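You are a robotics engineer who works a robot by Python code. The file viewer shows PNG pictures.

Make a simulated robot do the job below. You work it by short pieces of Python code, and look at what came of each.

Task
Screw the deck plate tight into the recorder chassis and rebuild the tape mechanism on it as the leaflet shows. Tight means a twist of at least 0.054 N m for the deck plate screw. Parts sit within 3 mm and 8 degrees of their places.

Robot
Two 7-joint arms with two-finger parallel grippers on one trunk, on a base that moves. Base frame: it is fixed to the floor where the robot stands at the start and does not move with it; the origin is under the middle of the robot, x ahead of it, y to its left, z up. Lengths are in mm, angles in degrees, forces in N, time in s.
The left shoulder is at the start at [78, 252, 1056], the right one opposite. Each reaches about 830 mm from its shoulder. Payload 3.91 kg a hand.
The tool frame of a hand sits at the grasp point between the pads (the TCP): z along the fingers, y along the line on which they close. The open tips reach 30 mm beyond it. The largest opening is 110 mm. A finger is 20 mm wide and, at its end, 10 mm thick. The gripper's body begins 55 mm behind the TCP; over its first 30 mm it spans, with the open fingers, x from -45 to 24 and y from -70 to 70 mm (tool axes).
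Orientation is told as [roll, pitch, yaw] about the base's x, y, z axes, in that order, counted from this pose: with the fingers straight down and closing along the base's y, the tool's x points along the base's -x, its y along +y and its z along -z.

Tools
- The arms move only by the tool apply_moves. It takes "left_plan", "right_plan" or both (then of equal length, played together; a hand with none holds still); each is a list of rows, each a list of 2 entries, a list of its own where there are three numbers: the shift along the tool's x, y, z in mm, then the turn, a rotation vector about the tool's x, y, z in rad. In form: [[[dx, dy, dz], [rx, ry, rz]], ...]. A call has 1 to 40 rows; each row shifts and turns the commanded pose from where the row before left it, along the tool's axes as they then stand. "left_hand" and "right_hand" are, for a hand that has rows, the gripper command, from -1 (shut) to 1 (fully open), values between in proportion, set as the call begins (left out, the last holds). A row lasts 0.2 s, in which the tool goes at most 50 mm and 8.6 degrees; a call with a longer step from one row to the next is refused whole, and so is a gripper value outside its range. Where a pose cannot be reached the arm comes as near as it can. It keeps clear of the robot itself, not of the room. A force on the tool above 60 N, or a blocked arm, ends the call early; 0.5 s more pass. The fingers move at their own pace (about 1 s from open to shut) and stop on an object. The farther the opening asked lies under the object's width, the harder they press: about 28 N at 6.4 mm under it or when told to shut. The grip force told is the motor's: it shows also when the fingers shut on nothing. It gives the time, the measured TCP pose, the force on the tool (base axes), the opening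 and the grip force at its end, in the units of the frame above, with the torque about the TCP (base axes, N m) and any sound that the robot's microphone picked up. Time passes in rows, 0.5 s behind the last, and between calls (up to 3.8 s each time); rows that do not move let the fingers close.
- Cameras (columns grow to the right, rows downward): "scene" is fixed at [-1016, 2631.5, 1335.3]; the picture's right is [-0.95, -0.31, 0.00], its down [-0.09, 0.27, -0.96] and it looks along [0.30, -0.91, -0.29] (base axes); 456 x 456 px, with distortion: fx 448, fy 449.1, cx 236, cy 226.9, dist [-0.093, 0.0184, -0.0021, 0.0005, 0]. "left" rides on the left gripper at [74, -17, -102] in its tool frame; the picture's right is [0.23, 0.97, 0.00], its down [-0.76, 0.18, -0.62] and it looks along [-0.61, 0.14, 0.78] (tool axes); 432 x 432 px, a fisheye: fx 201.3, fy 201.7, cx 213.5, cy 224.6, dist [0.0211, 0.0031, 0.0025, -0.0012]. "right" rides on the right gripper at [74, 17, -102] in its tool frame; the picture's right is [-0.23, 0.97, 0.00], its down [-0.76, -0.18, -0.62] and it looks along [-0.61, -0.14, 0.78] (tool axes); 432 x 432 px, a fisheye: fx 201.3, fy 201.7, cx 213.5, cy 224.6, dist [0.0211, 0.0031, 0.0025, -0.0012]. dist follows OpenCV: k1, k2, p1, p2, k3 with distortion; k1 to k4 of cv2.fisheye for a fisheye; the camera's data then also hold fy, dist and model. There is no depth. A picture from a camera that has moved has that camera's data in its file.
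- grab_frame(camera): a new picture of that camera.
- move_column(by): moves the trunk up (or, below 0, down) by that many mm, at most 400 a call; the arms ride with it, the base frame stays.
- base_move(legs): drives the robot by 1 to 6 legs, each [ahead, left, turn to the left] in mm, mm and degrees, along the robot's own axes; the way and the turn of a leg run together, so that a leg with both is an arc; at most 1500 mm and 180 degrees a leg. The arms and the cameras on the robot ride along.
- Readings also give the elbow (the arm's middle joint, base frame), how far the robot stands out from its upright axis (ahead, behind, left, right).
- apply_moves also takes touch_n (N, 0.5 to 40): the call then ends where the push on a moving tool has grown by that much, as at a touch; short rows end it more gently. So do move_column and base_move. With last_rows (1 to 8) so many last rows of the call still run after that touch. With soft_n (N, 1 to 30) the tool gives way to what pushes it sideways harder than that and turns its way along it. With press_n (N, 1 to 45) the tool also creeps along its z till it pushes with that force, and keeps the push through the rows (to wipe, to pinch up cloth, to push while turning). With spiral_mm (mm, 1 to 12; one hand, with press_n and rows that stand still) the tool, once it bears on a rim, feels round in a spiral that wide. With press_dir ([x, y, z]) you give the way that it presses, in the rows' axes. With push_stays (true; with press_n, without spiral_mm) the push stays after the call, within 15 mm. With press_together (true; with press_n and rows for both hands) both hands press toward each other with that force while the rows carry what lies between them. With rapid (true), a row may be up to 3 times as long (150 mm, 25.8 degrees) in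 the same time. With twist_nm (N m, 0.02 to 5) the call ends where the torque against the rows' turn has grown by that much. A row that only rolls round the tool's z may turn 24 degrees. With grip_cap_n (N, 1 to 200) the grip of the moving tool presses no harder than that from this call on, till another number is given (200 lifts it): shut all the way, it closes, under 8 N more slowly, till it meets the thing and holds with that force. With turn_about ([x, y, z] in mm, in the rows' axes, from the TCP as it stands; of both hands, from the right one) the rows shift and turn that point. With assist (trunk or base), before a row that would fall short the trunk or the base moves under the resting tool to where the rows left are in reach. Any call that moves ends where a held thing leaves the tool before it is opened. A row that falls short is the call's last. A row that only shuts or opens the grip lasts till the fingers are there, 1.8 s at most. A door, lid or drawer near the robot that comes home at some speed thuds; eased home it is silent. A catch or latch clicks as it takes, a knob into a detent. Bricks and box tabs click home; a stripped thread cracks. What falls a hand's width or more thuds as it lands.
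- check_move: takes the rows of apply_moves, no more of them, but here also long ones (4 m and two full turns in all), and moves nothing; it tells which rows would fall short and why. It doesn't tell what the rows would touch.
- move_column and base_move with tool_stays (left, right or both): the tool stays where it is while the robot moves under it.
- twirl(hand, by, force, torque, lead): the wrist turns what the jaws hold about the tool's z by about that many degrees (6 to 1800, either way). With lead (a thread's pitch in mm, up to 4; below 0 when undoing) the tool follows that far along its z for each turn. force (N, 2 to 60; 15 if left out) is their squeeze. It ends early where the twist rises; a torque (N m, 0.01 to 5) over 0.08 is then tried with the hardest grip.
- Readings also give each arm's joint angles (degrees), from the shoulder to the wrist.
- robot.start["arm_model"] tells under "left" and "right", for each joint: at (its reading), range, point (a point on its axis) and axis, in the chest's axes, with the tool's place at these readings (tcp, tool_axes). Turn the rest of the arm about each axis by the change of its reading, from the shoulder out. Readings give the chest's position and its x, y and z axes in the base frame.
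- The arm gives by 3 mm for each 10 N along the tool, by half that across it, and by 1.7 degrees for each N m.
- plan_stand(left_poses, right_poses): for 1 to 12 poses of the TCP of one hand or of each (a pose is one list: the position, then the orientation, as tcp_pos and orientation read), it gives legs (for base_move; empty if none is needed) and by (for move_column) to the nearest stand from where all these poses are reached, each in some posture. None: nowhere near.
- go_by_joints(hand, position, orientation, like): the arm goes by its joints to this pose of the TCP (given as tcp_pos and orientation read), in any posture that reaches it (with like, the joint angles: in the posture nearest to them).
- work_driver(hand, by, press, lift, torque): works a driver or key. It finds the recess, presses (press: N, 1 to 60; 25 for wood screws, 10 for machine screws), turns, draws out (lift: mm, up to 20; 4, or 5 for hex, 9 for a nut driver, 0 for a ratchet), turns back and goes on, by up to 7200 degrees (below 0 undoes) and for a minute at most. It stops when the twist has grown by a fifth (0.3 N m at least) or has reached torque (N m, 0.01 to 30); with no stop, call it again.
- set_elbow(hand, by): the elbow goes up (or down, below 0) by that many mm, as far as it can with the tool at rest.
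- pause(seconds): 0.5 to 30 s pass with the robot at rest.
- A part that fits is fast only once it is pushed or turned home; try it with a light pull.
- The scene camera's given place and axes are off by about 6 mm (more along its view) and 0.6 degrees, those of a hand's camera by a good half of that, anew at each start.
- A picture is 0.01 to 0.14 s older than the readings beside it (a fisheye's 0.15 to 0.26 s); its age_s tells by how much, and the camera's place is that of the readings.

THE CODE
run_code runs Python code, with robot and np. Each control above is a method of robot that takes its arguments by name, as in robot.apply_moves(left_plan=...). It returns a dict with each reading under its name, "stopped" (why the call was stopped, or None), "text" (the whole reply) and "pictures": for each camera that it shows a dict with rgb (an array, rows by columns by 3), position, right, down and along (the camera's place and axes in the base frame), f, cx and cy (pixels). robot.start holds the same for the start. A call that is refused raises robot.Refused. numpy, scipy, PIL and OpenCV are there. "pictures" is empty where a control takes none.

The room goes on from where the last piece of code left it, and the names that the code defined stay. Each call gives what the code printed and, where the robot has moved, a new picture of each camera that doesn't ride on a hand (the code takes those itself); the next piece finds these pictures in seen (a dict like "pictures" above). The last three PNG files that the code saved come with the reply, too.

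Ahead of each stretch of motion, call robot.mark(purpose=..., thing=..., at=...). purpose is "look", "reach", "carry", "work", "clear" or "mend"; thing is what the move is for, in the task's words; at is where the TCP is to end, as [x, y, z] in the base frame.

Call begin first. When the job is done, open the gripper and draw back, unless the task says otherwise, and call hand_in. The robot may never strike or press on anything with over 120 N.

Request:
begin()

```text
The code runs in /workdir/runs/start0.
time: 0.0
left_tcp_pos: [413.3, 125.7, 1152.0]
left_orientation: [-0.1, 0.0, 0.1]
left_wrist_force: [-0.4, 0.0, -0.7]
left_torque: [-0.02, -0.02, -0.02]
left_opening: 109.8
left_grasp_force: 0.0
left_joint angles: [148.3, 29.3, -70.8, 99.8, 120.4, -115.2, 81.5]
left_elbow: [351.2, 386.8, 1198.1]
right_tcp_pos: [340.5, -130.5, 1166.1]
right_orientation: [0.0, 0.1, 0.0]
right_wrist_force: [0.1, 0.1, -0.5]
right_torque: [-0.01, -0.04, 0.05]
right_opening: 109.8
right_grasp_force: 0.0
right_joint angles: [150.7, 31.3, -64.7, 109.9, -50.0, 115.2, -86.4]
right_elbow: [335.4, -400.4, 1210.2]
trunk travel left (down, up): [-319.0, 196.0]
robot x, y, heading: [-2.0, -0.6, -0.1]
stands out: [461.0, 313.0, 463.0, 474.0]
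chest position: [61.2, -0.5, 1066.7]
chest axes: [[0.8424, 0.0, -0.5388], [0.0, 1.0, 0.0], [0.5388, 0.0, 0.8424]]
at 0 s; pictures: scene
```

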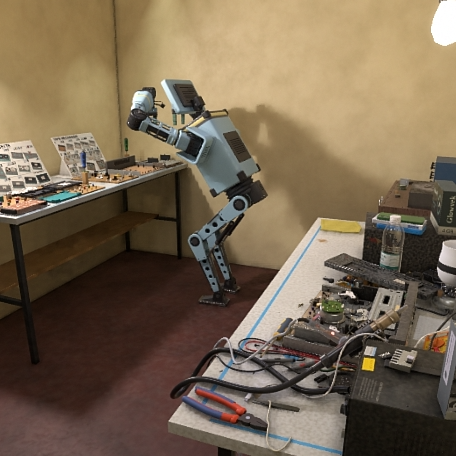

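```python
from PIL import Image
import cv2, json
print(robot.start.keys())
print({k:v for k,v in robot.start.items() if k not in('pictures','text')})
def save(p,name,scale=2):
    im=Image.fromarray(np.asarray(p['rgb']).astype(np.uint8))
    im=im.resize((im.width*scale,im.height*scale),Image.LANCZOS); im.save(name)
P={}
for c in ['left','right','scene']:
    r=robot.grab_frame(camera=c)
    p=r['pictures'][c]; P[c]=p
    print(c,{k:v for k,v in p.items() if k!='rgb'})
    save(p,c+'.png')
```

```text
dict_keys(['stopped', 'text', 'time', 'left_tcp_pos', 'left_orientation', 'left_wrist_force', 'left_torque', 'left_opening', 'left_grasp_force', 'left_joint angles', 'left_elbow', 'right_tcp_pos', 'right_orientation', 'right_wrist_force', 'right_torque', 'right_opening', 'right_grasp_force', 'right_joint angles', 'right_elbow', 'trunk travel left (down, up)', 'robot x, y, heading', 'stands out', 'chest position', 'chest axes', 'pictures', 'arm_model'])
{'stopped': None, 'time': 0.0, 'left_tcp_pos': [413.3, 125.7, 1152.0], 'left_orientation': [-0.1, 0.0, 0.1], 'left_wrist_force': [-0.4, 0.0, -0.7], 'left_torque': [-0.02, -0.02, -0.02], 'left_opening': 109.8, 'left_grasp_force': 0.0, 'left_joint angles': [148.3, 29.3, -70.8, 99.8, 120.4, -115.2, 81.5], 'left_elbow': [351.2, 386.8, 1198.1], 'right_tcp_pos': [340.5, -130.5, 1166.1], 'right_orientation': [0.0, 0.1, 0.0], 'right_wrist_force': [0.1, 0.1, -0.5], 'right_torque': [-0.01, -0.04, 0.05], 'right_opening': 109.8, 'right_grasp_force': 0.0, 'right_joint angles': [150.7, 31.3, -64.7, 109.9, -50.0, 115.2, -86.4], 'right_elbow': [335.4, -400.4, 1210.2], 'trunk travel left (down, up)': [-319.0, 196.0], 'robot x, y, heading': [-2.0, -0.6, -0.1], 'stands out': [461.0, 313.0, 463.0, 474.0], 'chest position': [61.2, -0.5, 1066.7],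 'chest axes': [[0.8424, 0.0, -0.5388], [0.0, 1.0, 0.0], [0.5388, 0.0, 0.8424]], 'arm_model': {'left': {'at': [148.34, 29.32, -70.76, 99.79, 120.39, -115.17, 81.47], 'range': [[-66.0, 170.0], [-23.0, 147.0], [-147.0, 147.0], [2.0, 144.0], [-164.0, 164.0], [-115.0, 115.0], [-172.0, 172.0]], 'point': [[20.0, 182.0, 0.0], [20.0, 252.0, 0.0], [65.7, 300.9, 74.1], [171.2, 390.3, 264.0], [173.2, 312.6, 331.3], [149.1, 125.7, 421.5], [178.7, 125.7, 375.2]], 'axis': [[0.0, -1.0, 0.0], [-0.8512, 0.0, 0.5248], [-0.4576, -0.4896, -0.7422], [0.8884, -0.2874, -0.3581], [0.1152, 0.8945, -0.432], [-0.8328, -0.1501, -0.5329], [-0.5391, 0.0008, 0.8422]], 'slides': [False, False, False, False, False, False, False], 'tcp': [251.5, 125.6, 261.5], 'tool_axes': [[-0.8422, -0.0018, -0.5391], [-0.0011, 1.0, -0.0016], [0.5391, -0.0008, -0.8422]]}, 'right': {'at': [150.66, 31.32, -64.69, 109.95, -50.0, 115.16, -86.43], 'range': [[-66.0, 170.0], [-23.0, 147.0], [-147.0, 147.0], [2.0, 144.0], [-164.0, 164.0], [-115.0, 115.0], [-172.0, 172.0]], 'point': [[20.0, -182.0, 0.0], [20.0, -252.0, 0.0], [61.8, -303.9, 74.4], [155.0, -401.8, 266.4], [138.2, -319.8, 326.0], [80.4, -131.1, 394.5], [110.1, -131.1, 348.1]], 'axis': [[0.0, -1.0, 0.0], [0.8717, 0.0, -0.49], [0.4186, -0.5198, 0.7447], [-0.8969, -0.3652, 0.2493], [-0.2766, 0.9033, 0.3279], [-0.8408, -0.0623, -0.5378], [0.5389, 0.0001, -0.8424]], 'slides': [False, False, False, False, False, False, False], 'tcp': [182.8, -131.1, 234.4], 'tool_axes': [[-0.8424, 0.0, -0.5389], [0.0, 1.0, 0.0001], [0.5389, 0.0001, -0.8424]]}}}
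left {'position': array([ 339.6,  108.2, 1253.4]), 'right': array([-0.2278,  0.9737, -0.0013]), 'down': array([0.7611, 0.1789, 0.6235]), 'along': array([ 0.6073,  0.141 , -0.7819]), 'f': 201.3, 'cx': 213.5, 'cy': 224.6, 'fy': 201.7, 'dist': array([ 0.0211,  0.0031,  0.0025, -0.0012]), 'model': 'fisheye', 'age_s': 0.219}
right {'position': array([ 267.7, -113.6, 1267.6]), 'right': array([ 2.276e-01,  9.737e-01, -4.000e-04]), 'down': array([ 0.7619, -0.1778,  0.6229]), 'along': array([ 0.6064, -0.1421, -0.7824]), 'f': 201.3, 'cx': 213.5, 'cy': 224.6, 'fy': 201.7, 'dist': array([ 0.0211,  0.0031,  0.0025, -0.0012]), 'model': 'fisheye', 'age_s': 0.234}
scene {'position': array([-1016. ,  2631.5,  1335.3]), 'right': array([-0.9493, -0.3143,  0.    ]), 'down': array([-0.0901,  0.2722, -0.958 ]), 'along': array([ 0.3011, -0.9094, -0.2868]), 'f': 448.0, 'cx': 236.0, 'cy': 226.9, 'fy': 449.1, 'dist': array([-0.093 ,  0.0184, -0.0021,  0.0005,  0.    ]), 'model': 'radial', 'age_s': 0.139}
at 0 s; pictures: left.png, right.png, scene.png
```

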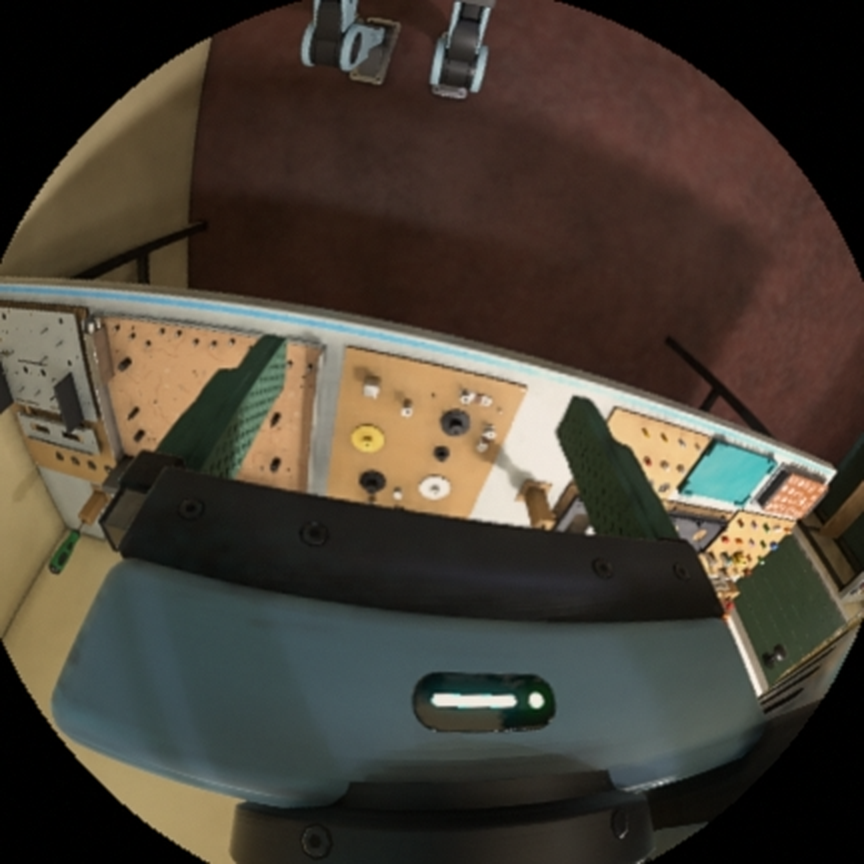

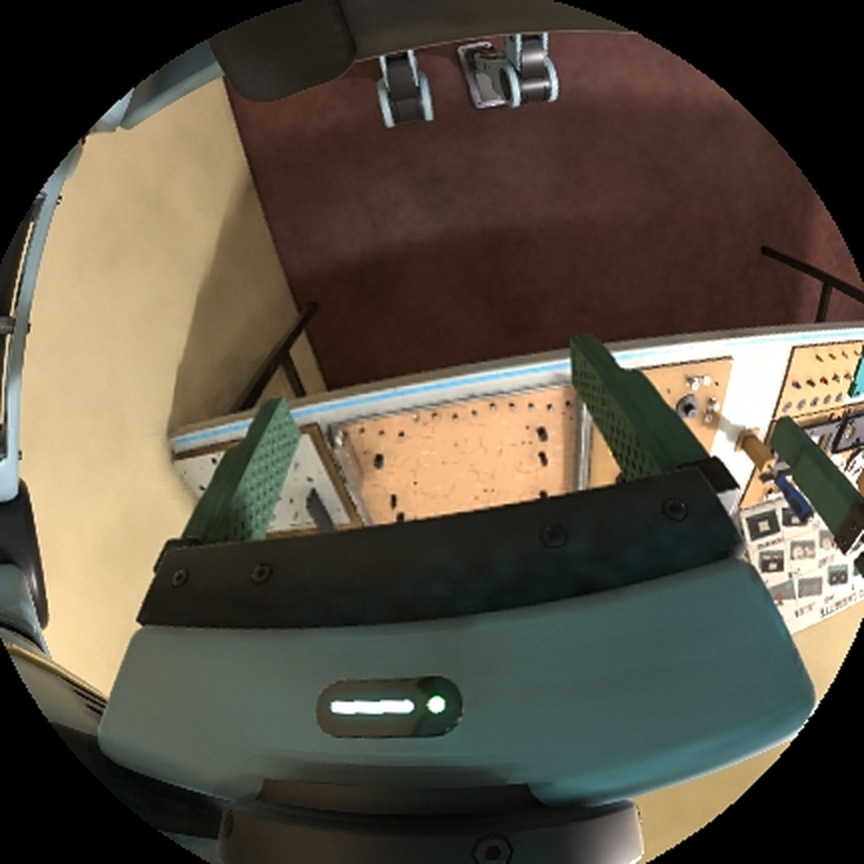

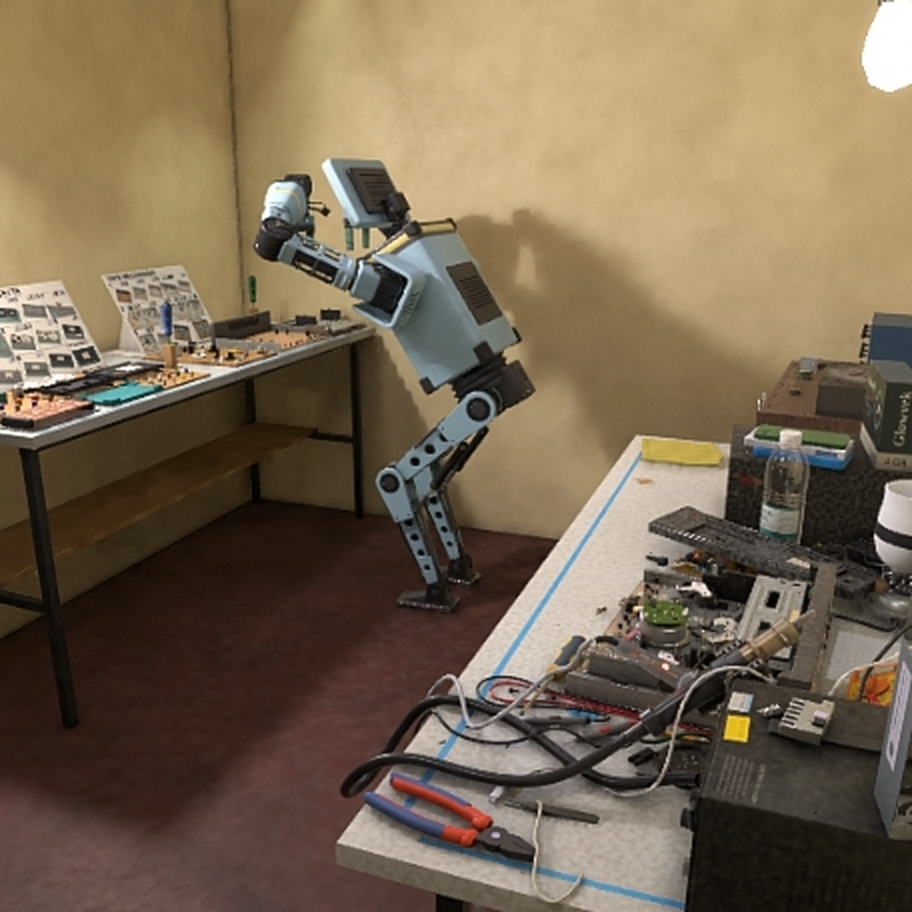

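```python
from scipy.spatial.transform import Rotation as Rot
import os
def proj(p,X):
    X=np.atleast_2d(np.asarray(X,float)); d=X-p['position']
    x=d@p['right']; y=d@p['down']; z=d@p['along']
    k=p['dist']
    if p['model']=='fisheye':
        r=np.hypot(x,y)+1e-12; th=np.arctan2(r,z)
        td=th*(1+k[0]*th**2+k[1]*th**4+k[2]*th**6+k[3]*th**8)
        return np.stack([p['cx']+p['f']*td*x/r,p['cy']+p['fy']*td*y/r],-1)
    a=x/z;b=y/z;r2=a*a+b*b
    s=1+k[0]*r2+k[1]*r2**2+k[4]*r2**3
    ad=a*s+2*k[2]*a*b+k[3]*(r2+2*a*a); bd=b*s+k[2]*(r2+2*b*b)+2*k[3]*a*b
    return np.stack([p['cx']+p['f']*ad,p['cy']+p['fy']*bd],-1)
def ray(p,u,v):
    k=np.asarray(p['dist'],float)
    a=(u-p['cx'])/p['f']; b=(v-p['cy'])/p['fy']
    if p['model']=='fisheye':
        td=np.hypot(a,b)+1e-12; th=td
        for _ in range(20):
            th=td/(1+k[0]*th**2+k[1]*th**4+k[2]*th**6+k[3]*th**8)
        d=np.sin(th)*a/td*p['right']+np.sin(th)*b/td*p['down']+np.cos(th)*p['along']
    else:
        K=np.array([[p['f'],0,p['cx']],[0,p['fy'],p['cy']],[0,0,1.]])
        a,b=cv2.undistortPoints(np.array([[[u,v]]],float),K,k)[0,0]
        d=a*p['right']+b*p['down']+p['along']
    return d/np.linalg.norm(d)
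def hit(p,u,v,z):
    d=ray(p,u,v); t=(z-p['position'][2])/d[2]; return p['position']+t*d
def tri(obs):
    A=np.zeros((3,3));b=np.zeros(3);L=[]
    for p,u,v in obs:
        d=ray(p,u,v);M=np.eye(3)-np.outer(d,d);A+=M;b+=M@p['position'];L.append((M,p['position']))
    X=np.linalg.solve(A,b)
    return X,[round(float(np.linalg.norm(M@(X-c))),2) for M,c in L]
def sample(p,X):
    sh=X.shape[:2]; uv=proj(p,X.reshape(-1,3)).reshape(sh+(2,)).astype(np.float32)
    return cv2.remap(np.asarray(p['rgb']).astype(np.uint8),uv[...,0],uv[...,1],cv2.INTER_CUBIC)
def ortho(p,z,x0,x1,y0,y1,s=3,name=None,grid=20):
    # picture: up=+x, left=+y
    xs=x1-(np.arange(int((x1-x0)*s))+.5)/s; ys=y1-(np.arange(int((y1-y0)*s))+.5)/s
    X=np.stack([np.repeat(xs[:,None],len(ys),1),np.repeat(ys[None],len(xs),0),np.full((len(xs),len(ys)),z)],-1)
    im=sample(p,X).copy()
    if grid:
        for x in np.arange(np.ceil(x0/grid)*grid,x1,grid):
            r=int((x1-x)*s); cv2.line(im,(0,r),(8,r),(255,0,0),1); cv2.putText(im,str(int(x)),(9,r+4),0,0.38,(255,0,0),1)
        for y in np.arange(np.ceil(y0/grid)*grid,y1,grid):
            c=int((y1-y)*s); cv2.line(im,(c,0),(c,8),(255,0,0),1); cv2.putText(im,str(int(y)),(c-12,20),0,0.38,(255,0,0),1)
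    if name: Image.fromarray(im).save(name)
    return im
def view(p,target,fov,n=900,name=None,up=(0,0,1)):
    a=np.asarray(target,float)-p['position'];a/=np.linalg.norm(a)
    r=np.cross(a,up);r/=np.linalg.norm(r);d=np.cross(a,r)
    f=n/2/np.tan(np.radians(fov/2)); g=(np.arange(n)-(n-1)/2)/f
    X=p['position']+100*(a+g[None,:,None]*r+g[:,None,None]*d)
    im=sample(p,X)
    if name: Image.fromarray(im).save(name)
    return dict(rgb=im,position=p['position'],right=r,down=d,along=a,f=f,fy=f,cx=(n-1)/2,cy=(n-1)/2,dist=np.zeros(5),model='radial')
def crop(p,u0,v0,u1,v1,s,name):
    im=Image.fromarray(np.asarray(p['rgb']).astype(np.uint8)).crop((u0,v0,u1,v1)); im.resize((im.width*s,im.height*s),Image.BICUBIC).save(name)
crop(P['scene'],0,120,200,240,6,'a.png')
print(tri([(P['left'],455/2,422/2),(P['right'],687/2,407/2)]))
print(tri([(P['left'],275/2,465/2),(P['right'],543/2,458/2)]))
print(tri([(P['left'],525/2,385/2),(P['right'],732/2,357/2)]))
print(tri([(P['scene'],167/2,303/2),(P['right'],806/2,516/2)]))
```

```text
(array([637.26862384, 215.84419603, 801.76676994]), [1.54, 1.54])
(array([713.00788509, -23.81633988, 819.99234596]), [32.12, 32.12])
(array([558.93327476, 289.43202021, 801.66586918]), [1.63, 1.63])
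(array([ 719.07824769,  349.41779824, 1002.18819333]), [1.46, 1.46])
at 0 s; pictures: a.png
```

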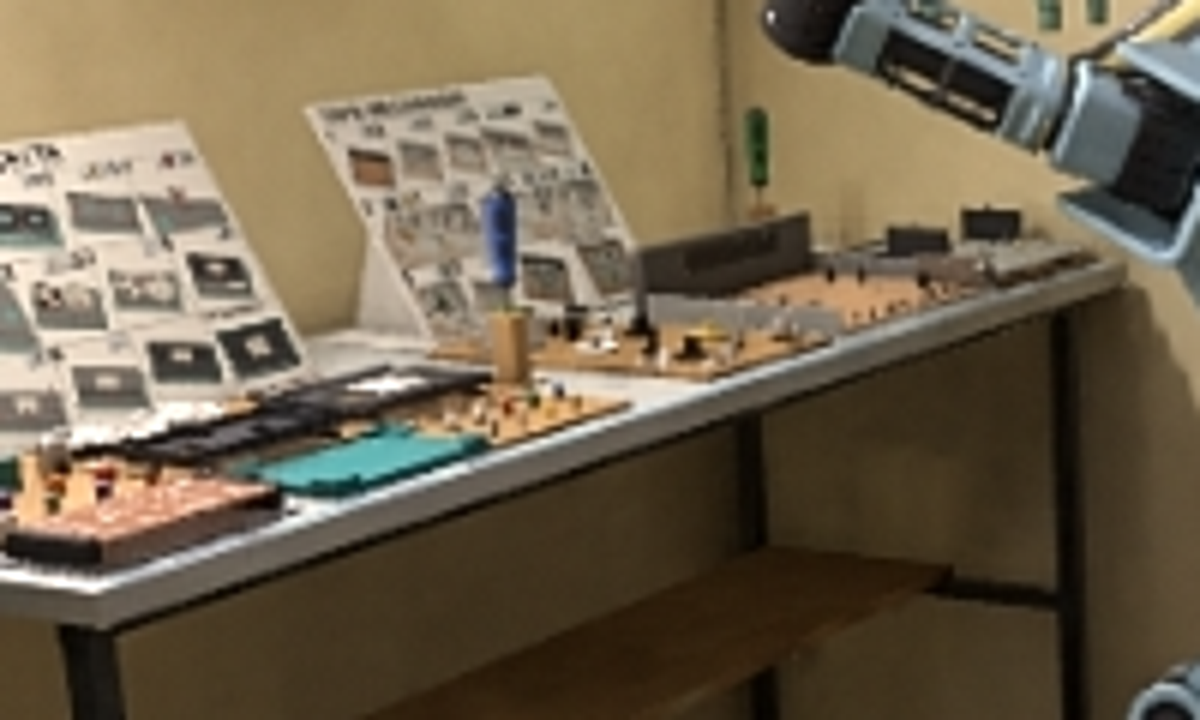

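```python
ortho(P['left'],800,480,900,-600,600,s=1.2,name='a.png',grid=50)
ortho(P['right'],800,480,900,-600,600,s=1.2,name='b.png',grid=50)
for n,(u,v) in dict(lTL=(305/6,120+108/6),lTR=(545/6,120+75/6),lBL=(432/6,120+345/6),green=(757/6,120+110/6),greenb=(760/6,120+190/6)).items():
    d=ray(P['scene'],u,v)
    print(n,[ (P['scene']['position']+d*(x-P['scene']['position'][0])/d[0]).round() for x in (700,800,900,1000)])
print(hit(P['scene'],432/6,120+345/6,800))
print(tri([(P['scene'],757/6,120+110/6),(P['left'],55/2,570/2)]))
print(tri([(P['scene'],760/6,120+190/6),(P['left'],77/2,533/2)]))
```

```text
lTL [array([ 700.,  647., 1111.]), array([ 800.,  532., 1098.]), array([ 900.,  416., 1085.]), array([1000.,  300., 1072.])]
lTR [array([ 700.,  286., 1110.]), array([ 800.,  149., 1097.]), array([ 900.,   12., 1084.]), array([1000., -124., 1070.])]
lBL [array([700., 503., 869.]), array([800., 379., 842.]), array([900., 255., 815.]), array([1000.,  131.,  787.])]
green [array([ 700., -113., 1036.]), array([ 800., -273., 1019.]), array([ 900., -433., 1002.]), array([1000., -593.,  984.])]
greenb [array([ 700., -109.,  944.]), array([ 800., -269.,  922.]), array([ 900., -428.,  899.]), array([1000., -588.,  876.])]
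[953.80058045 187.907359   800.        ]
(array([ 864.96559962, -359.74942597, 1021.07836423]), [15.01, 15.01])
(array([ 902.40797336, -402.32524326,  916.51948089]), [21.85, 21.85])
at 0 s; pictures: a.png, b.png
```

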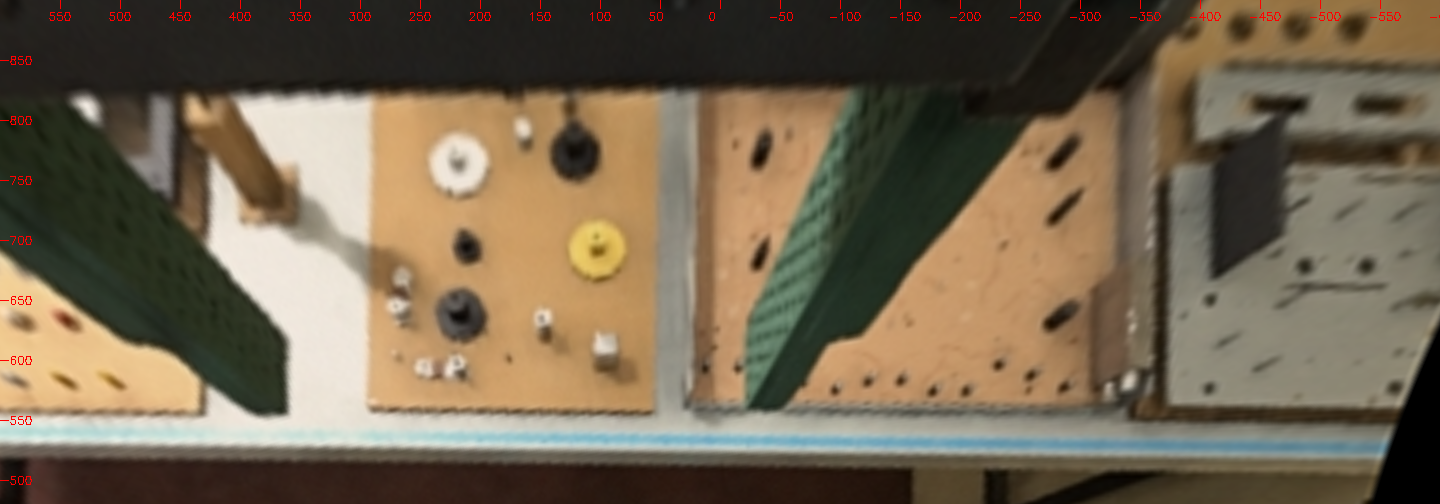

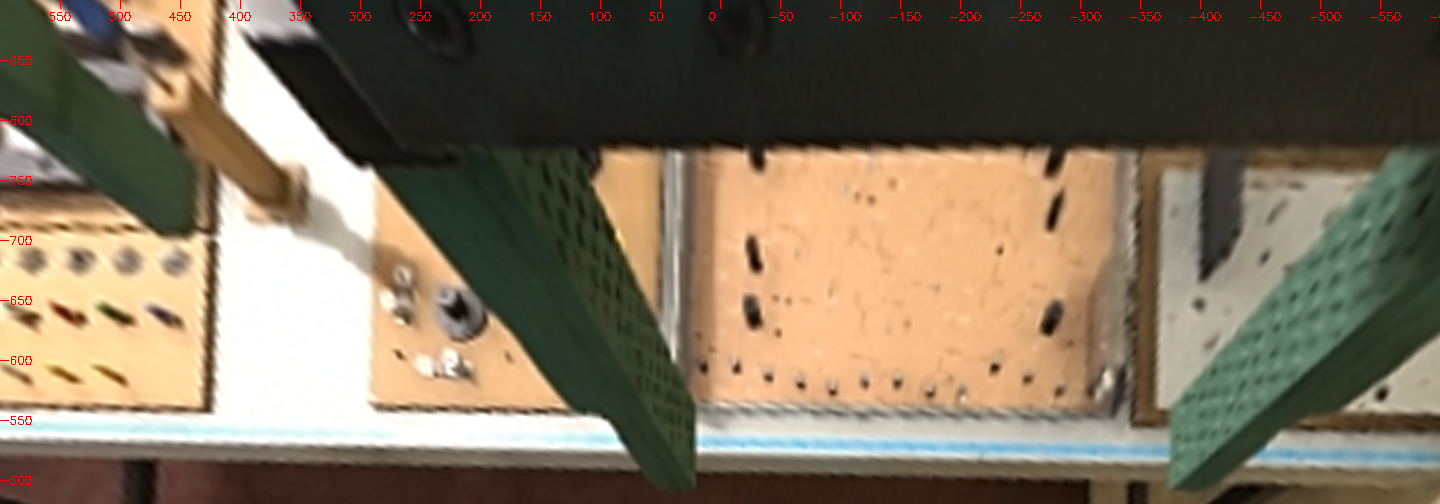

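```python
S=P['scene']
print('wall',hit(S,255/2,500/2,0),hit(S,555/2,538/2,0),hit(P['right'],290/2,290/2,0))
def hity(p,u,v,y):
    d=ray(p,u,v); return p['position']+d*(y-p['position'][1])/d[1]
print('knee',hity(S,377/2,482/2,130),'chest',hity(S,420/2,385/2,150),hity(S,385/2,325/2,150),'head',hity(S,323/2,162/2,100))
print('rear wall top',hity(S,640/6,120+250/6,25),hity(S,808/6,120+213/6,-330))
print('bench corner',hit(P['right'],172/2,432/2,800),hit(S,1120/6,120+260/6,800))
R0=np.diag([-1.,1,-1])
def RM(o): return Rot.from_euler('xyz',o,degrees=True).as_matrix()@R0
def ORI(R): return Rot.from_matrix(R@R0).as_euler('xyz',degrees=True)
last=dict(robot.start)
def upd(r):
    global last
    last={**last,**{k:v for k,v in r.items() if k!='pictures'}}; return r
def pose(h): return np.array(last[h+'_tcp_pos'],float),RM(last[h+'_orientation'])
def show(r=None,hs=('left','right')):
    r=r or last
    print('t',r.get('time'),'stopped:',r.get('stopped'))
    for h in hs:
        print(' ',h,r.get(h+'_tcp_pos'),r.get(h+'_orientation'),'F',r.get(h+'_wrist_force'),'T',r.get(h+'_torque'),'open',r.get(h+'_opening'),'grip',r.get(h+'_grasp_force'))
def path(h,wps,step=40,ang=7.5,n=None,start=None,blend=25):
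    # wps: list of (pos, orientation or R); returns list of absolute poses, corners rounded
    p,R=start or pose(h)
    Ps=[p];Rs=[R]
    for q,o in wps:
        Ps.append(np.array(q,float)); Rs.append(Rs[-1] if o is None else (RM(o) if np.ndim(o)==1 else np.array(o)))
    out=[]
    for i in range(1,len(Ps)):
        rv=Rot.from_matrix(Rs[i-1].T@Rs[i]).as_rotvec()
        k=max(1,int(np.ceil(max(np.linalg.norm(Ps[i]-Ps[i-1])/step,np.degrees(np.linalg.norm(rv))/ang))))
        if n and len(Ps)==2: k=max(k,n)
        for j in range(1,k+1):
            s=j/k; out.append((Ps[i-1]+s*(Ps[i]-Ps[i-1]),Rs[i-1]@Rot.from_rotvec(rv*s).as_matrix()))
    return out
def rows(h,poses,start=None):
    p,R=start or pose(h); out=[]
    for q,Q in poses:
        out.append([[float(x) for x in R.T@(q-p)],[float(x) for x in Rot.from_matrix(R.T@Q).as_rotvec()]]); p,R=q,Q
    return out
Z=[[0,0,0],[0,0,0]]
def mv(h,wps,grip=None,step=40,ang=7.5,n=None,tail=0,quiet=False,**kw):
    rw=rows(h,path(h,wps,step,ang,n))+[Z]*tail
    a={h+'_plan':rw}
    if grip is not None: a[h+'_hand']=grip
    r=upd(robot.apply_moves(**a,**kw))
    if not quiet: show(r,(h,))
    return r
def mv2(wl,wr,gl=None,gr=None,step=40,ang=7.5,**kw):
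    a=path('left',wl,step,ang);b=path('right',wr,step,ang);n=max(len(a),len(b))
    if len(wl)==1:a=path('left',wl,step,ang,n)
    if len(wr)==1:b=path('right',wr,step,ang,n)
    a=rows('left',a);b=rows('right',b);a+=[Z]*(n-len(a));b+=[Z]*(n-len(b))
    k={}
    if gl is not None:k['left_hand']=gl
    if gr is not None:k['right_hand']=gr
    r=upd(robot.apply_moves(left_plan=a,right_plan=b,**k,**kw));show(r);return r
def chk(h,wps,**kw):
    r=robot.check_move(**{h+'_plan':rows(h,path(h,wps,**kw))});print(r['text'])
def G(w): return float(np.clip(w/55.-1,-1,1))
def snap(c,n=4):
    ps=[robot.grab_frame(camera=c)['pictures'][c] for _ in range(n)]
    p=dict(ps[-1]); p['rgb']=np.mean([np.asarray(q['rgb'],float) for q in ps],0).round().astype(np.uint8)
    p['tcp']=pose(c) if c!='scene' else None
    return p
print(robot.plan_stand(left_poses=[[950,90,1050,0,-55,0],[600,250,830,0,0,0],[750,-250,850,0,0,0]],right_poses=[[950,-150,1050,0,-55,0],[680,-500,860,0,0,0],[880,-400,1020,0,0,0]])['text'])
```

```text
wall [1078.33027544 -617.09748689    0.        ] [-291.19315826 -603.83566304    0.        ] [ 500.23734857 -629.4491565     0.        ]
knee [134.76991771 130.         421.33084757] chest [-27.93678487 150.         754.66851487] [ 82.78772501 150.         932.02613611] head [ 296.42495486  100.         1409.28610129]
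rear wall top [780.09542293  25.         889.91800579] [ 770.63595284 -330.          886.27245046]
bench corner [ 500.1116393  -597.28904052  800.        ] [ 468.98818836 -607.7415358   800.        ]
legs: [[300.0, -150.0, 0.0]]
by: 0.0
at 0 s; pictures: scene
```

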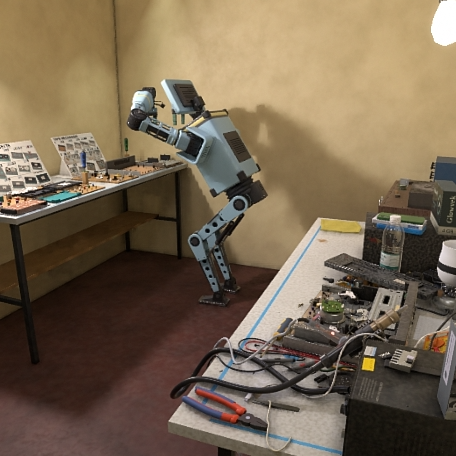

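```python
robot.mark(purpose='reach',thing='recorder chassis on the bench',at=[693,126,1152])
r=upd(robot.base_move(legs=[[280,0,0]]));print(r['text'])
L1=snap('left');R1=snap('right')
save(L1,'a.png');save(R1,'b.png')
```

```text
time: 2.3
left_tcp_pos: [695.5, 126.7, 1151.3]
left_orientation: [-0.1, 0.0, 0.1]
left_wrist_force: [-0.5, -0.6, -0.4]
left_torque: [-0.01, 0.04, 0.04]
left_opening: 109.8
left_grasp_force: 0.0
left_joint angles: [148.3, 29.3, -70.8, 99.8, 120.4, -115.2, 81.5]
left_elbow: [629.4, 390.7, 1196.6]
right_tcp_pos: [621.8, -131.1, 1166.1]
right_orientation: [0.0, 0.1, 0.0]
right_wrist_force: [0.6, -0.2, -0.2]
right_torque: [0.0, 0.02, 0.02]
right_opening: 109.8
right_grasp_force: 0.0
right_joint angles: [150.7, 31.3, -64.7, 110.0, -50.0, 115.2, -86.4]
right_elbow: [619.7, -402.0, 1208.4]
trunk travel left (down, up): [-319.0, 196.0]
robot x, y, heading: [282.2, 1.4, 0.1]
stands out: [462.0, 312.0, 463.0, 474.0]
chest position: [343.3, -0.2, 1068.0]
chest axes: [[0.8422, 0.0, -0.5392], [0.0, 1.0, 0.0], [0.5392, 0.0, 0.8422]]
at 2 s; pictures: scene, a.png, b.png
```

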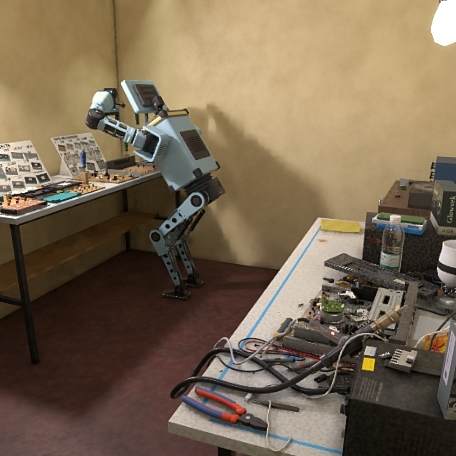

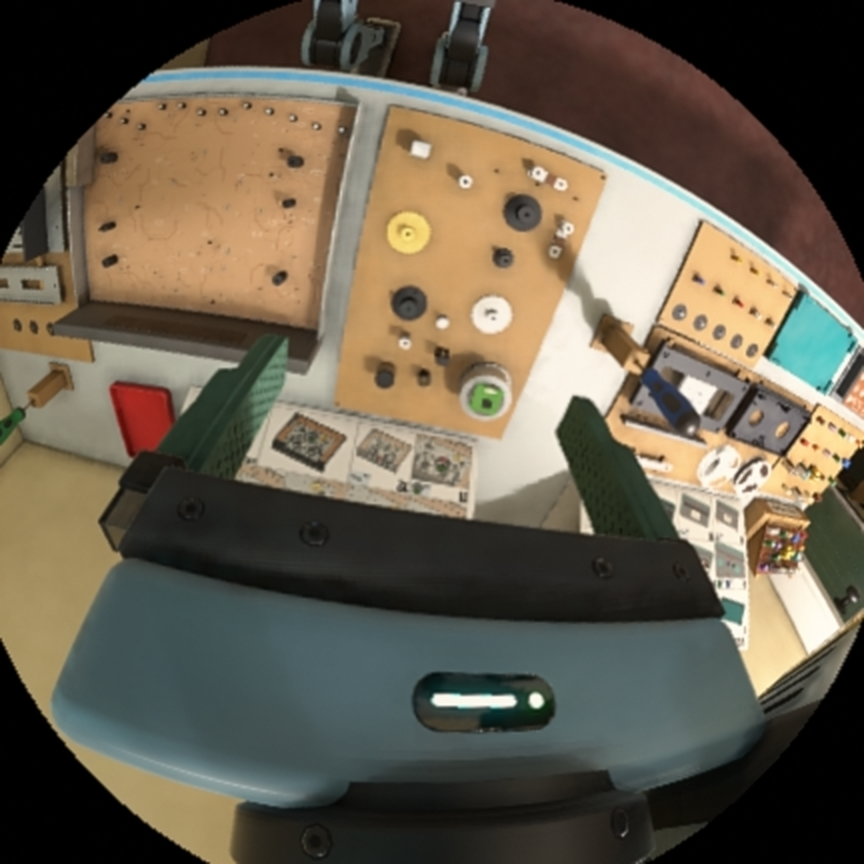

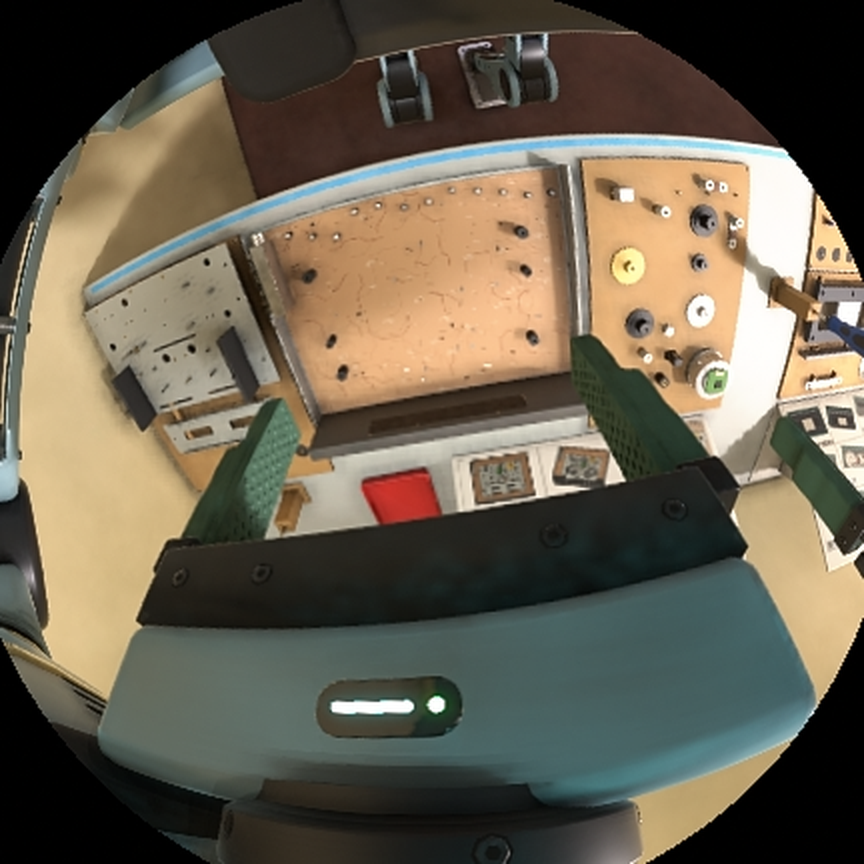

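```python
ortho(L1,800,500,1050,-600,400,s=1.4,name='a.png',grid=50)
ortho(R1,800,500,1050,-650,350,s=1.4,name='b.png',grid=50)
def T(*obs): 
    X,e=tri([(p,u/2,v/2) for p,u,v in obs]); print(X.round(1),e); return X
T((L1,408,233),(R1,628,265));T((L1,388,105),(R1,582,158));T((L1,293,160),(R1,521,231));T((L1,109,157),(R1,310,275))
T((L1,308,440),(R1,580,467))
T((L1,110,382),(R1,362,480))
T((L1,55,326),(R1,310,450))
print(hit(L1,476/2,440/2,800),hit(R1,455/2,457/2,800))
```

```text
[689.2 102.7 800.9] [1.15, 1.15]
[557.1  53.6 807.4] [1.81, 1.81]
[629.  -29.4 817. ] [1.18, 1.18]
[ 625.5 -271.8  810.2] [2.69, 2.69]
[976.4  23.5 826.7] [0.15, 0.15]
[ 954.1 -317.4  799.3] [3.97, 3.97]
[ 829.9 -338.7  867.5] [3.89, 3.89]
[943.15849421 254.50035191 800.        ] [ 935.10745651 -162.27834438  800.        ]
at 2 s; pictures: a.png, b.png
```

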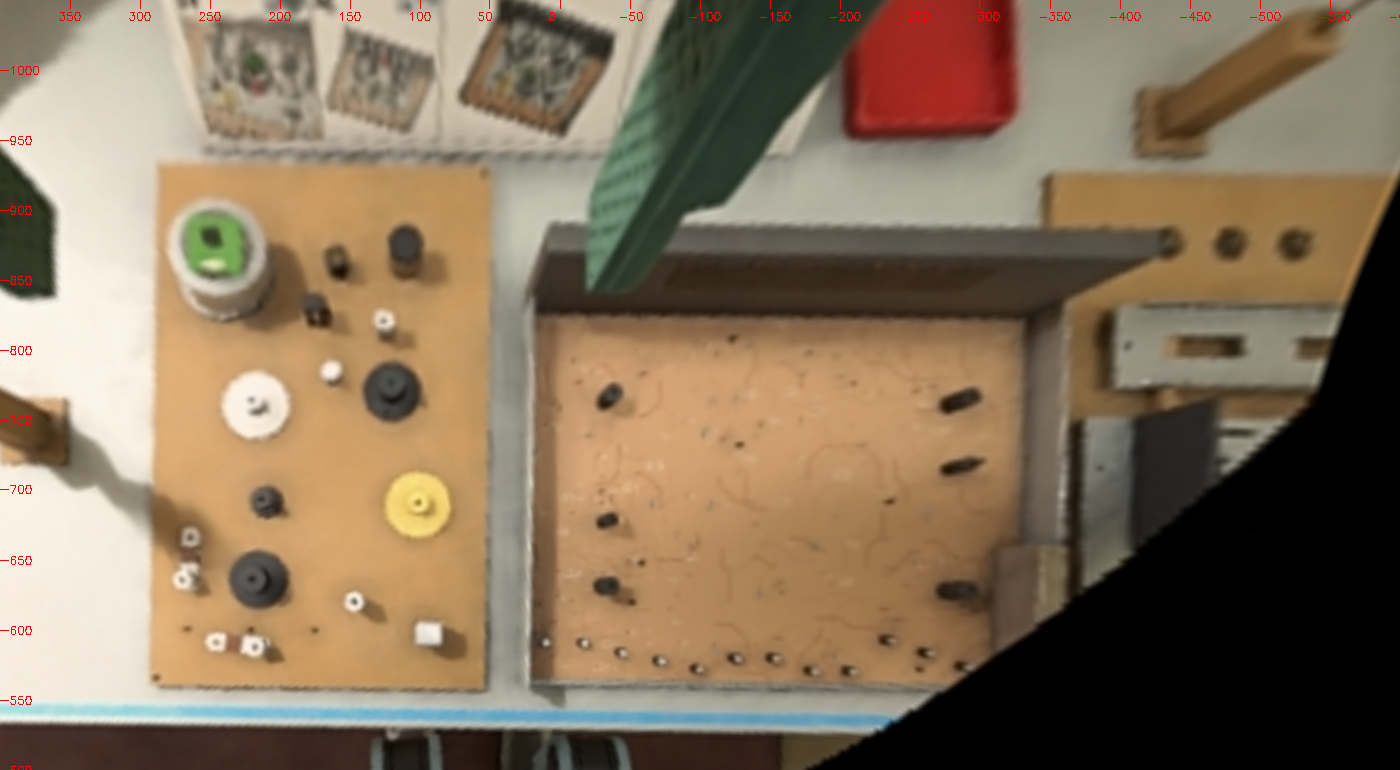

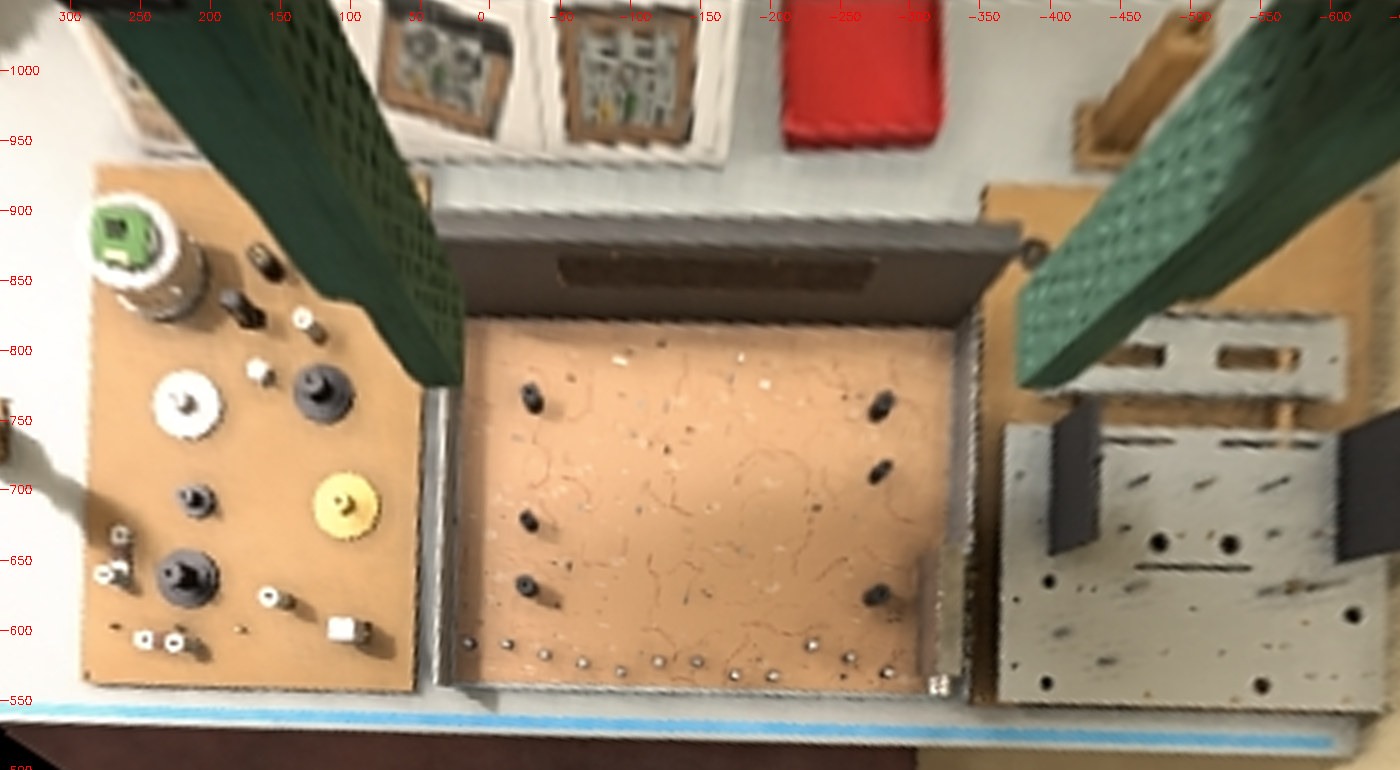

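```python
chk('left',[([925,140,1020],[0,-60,0])])
robot.mark(purpose='look',thing='leaflet',at=[925,140,1020])
r=mv('left',[([925,140,1020],[0,-60,0])])
L2=snap('left',6); save(L2,'a.png')
def plane(p,O,ex,ey,w,h,s,name=None,u0=0,v0=0):
    us=u0+(np.arange(int(w*s))+.5)/s; vs=v0+(np.arange(int(h*s))+.5)/s
    X=np.array(O,float)+us[None,:,None]*np.array(ex,float)+vs[:,None,None]*np.array(ey,float)
    im=sample(p,X)
    if name: Image.fromarray(im).save(name)
    return im
a=np.radians(22)
plane(L2,[1050,265,1085],[0,-1,0],[-np.sin(a),0,-np.cos(a)],450,320,3,'b.png');
```

```text
every row is in reach
t 4.6 stopped: None
  left [926.4, 137.3, 1021.3] [0.1, -60.0, -0.1] F [1.0, -0.3, -0.7] T [-0.02, 0.0, 0.0] open 109.8 grip 0.0
at 5 s; pictures: scene, a.png, b.png
```

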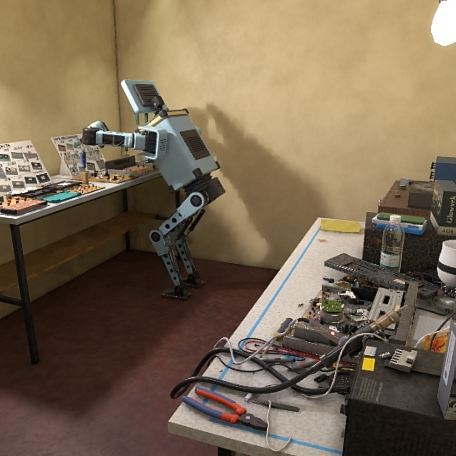

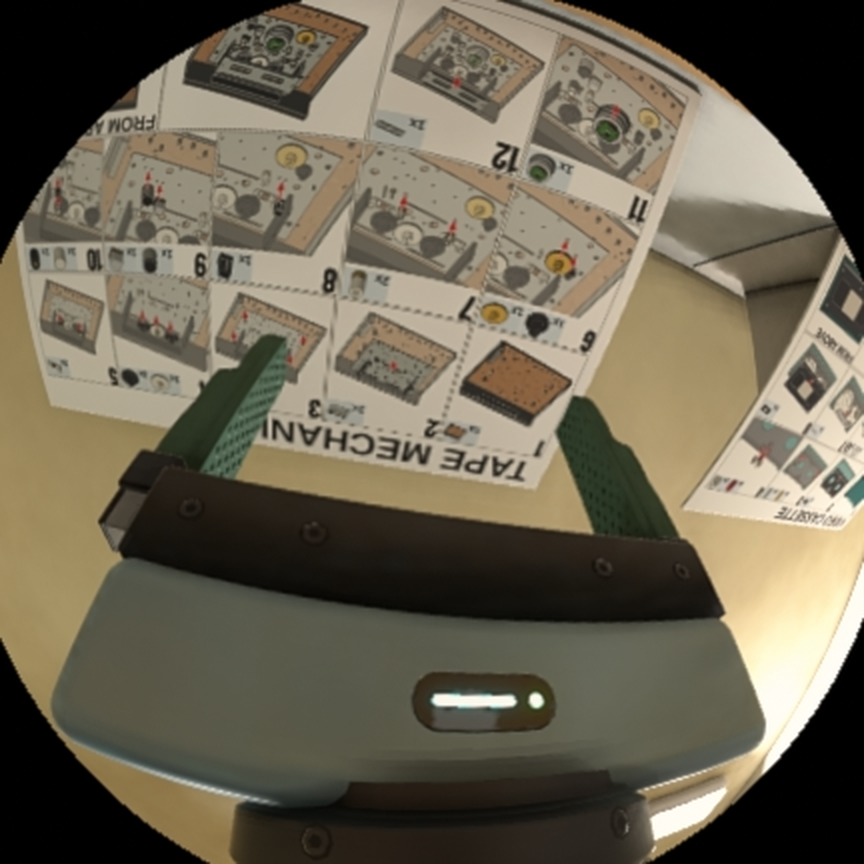

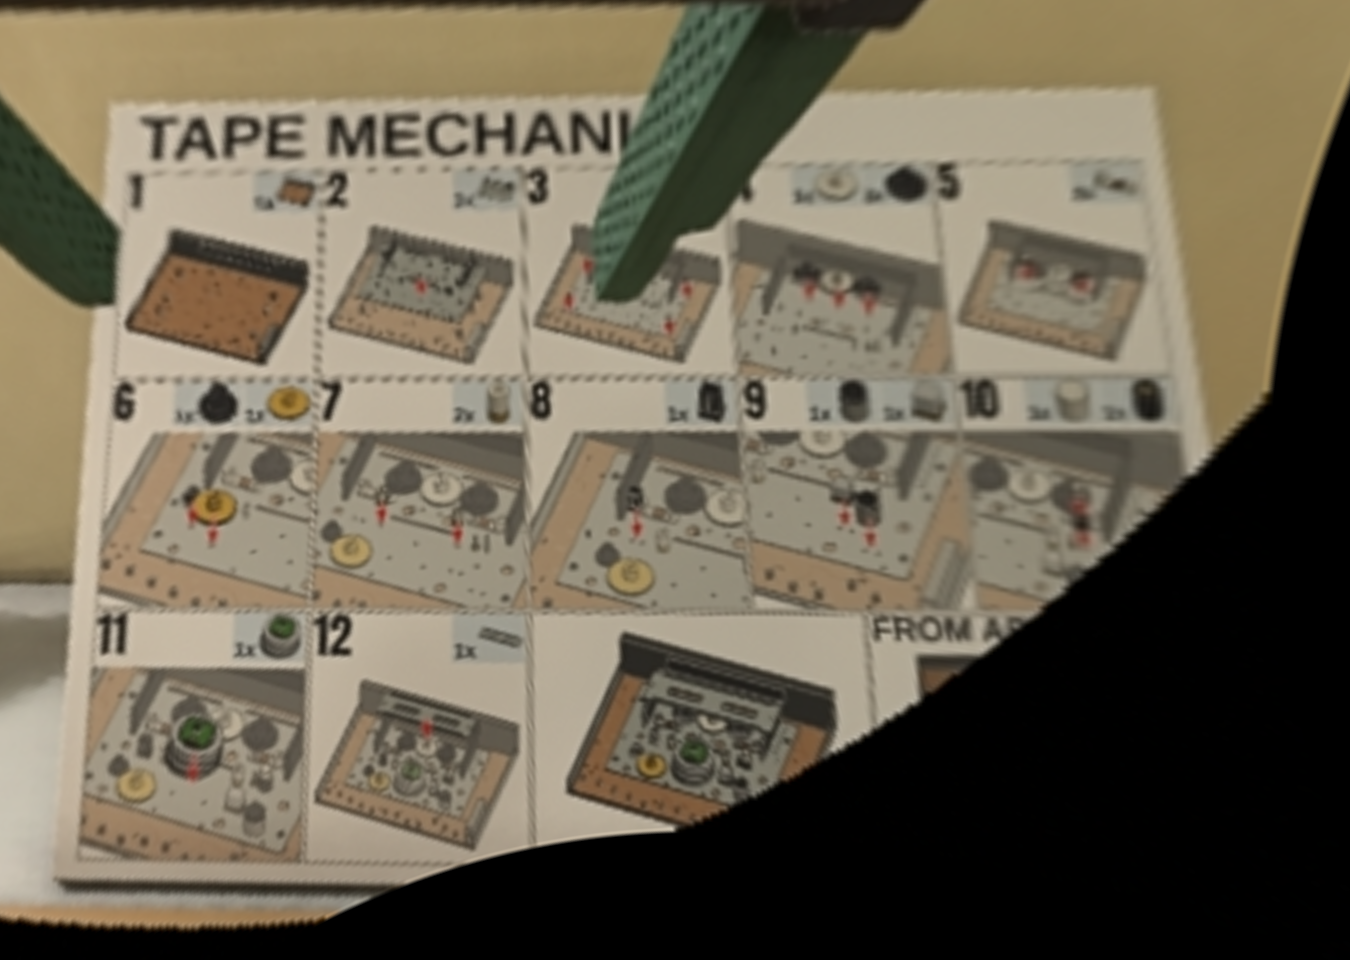

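```python
print(hity(L2,535/2,488/2,252),hity(L2,52/2,405/2,-165),hit(L2,700/2,88/2,798))
T((L2,700,88),(L1,476,440))
T((L2,277,46),(L1,308,445))
```

```text
[1088.34261123  252.         1062.18104414] [1086.9604833  -165.         1067.91990755] [947.15788277 253.27452173 798.        ]
[951.6 258.  789.9] [1.03, 1.03]
[975.2  25.6 836.7] [1.06, 1.06]
at 5 s; pictures: none, as the robot has not moved
```

```python
LO=np.array([1088,252,1065.]);Lu=np.array([0,-1.,0]);Lv=np.array([-0.454,0,-0.891]);Ln=np.array([-0.891,0,0.454])
CAM={'left':np.array([74,-17,-102.]),'right':np.array([74,17,-102.])}
def lookpose(u,v,d,pitch,h='left'):
    c=LO+u*Lu+v*Lv+d*Ln; R=RM([0,pitch,0]); t=c-R@CAM[h]
    tip=t+R@np.array([0,0,30.]); print('cam',c.round(),'tcp',t.round(),'tipclear',(tip-LO)@Ln)
    return t,[0,pitch,0]
w=lookpose(150,175,142,-74); chk('left',[w])
robot.mark(purpose='look',thing='leaflet',at=list(w[0]))
r=mv('left',[w],step=30)
L3=snap('left',8)
plane(L3,LO,Lu,Lv,260,220,5.5,'a.png',0,10);
```

```text
cam [882. 102. 974.] tcp [1000.  119. 1017.] tipclear 26.54594247620708
every row is in reach
t 5.6 stopped: None
  left [1001.9, 119.8, 1017.5] [0.1, -74.1, 0.1] F [-0.1, -0.2, -0.4] T [0.02, -0.01, 0.0] open 109.8 grip 0.1
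at 6 s; pictures: scene, a.png
```

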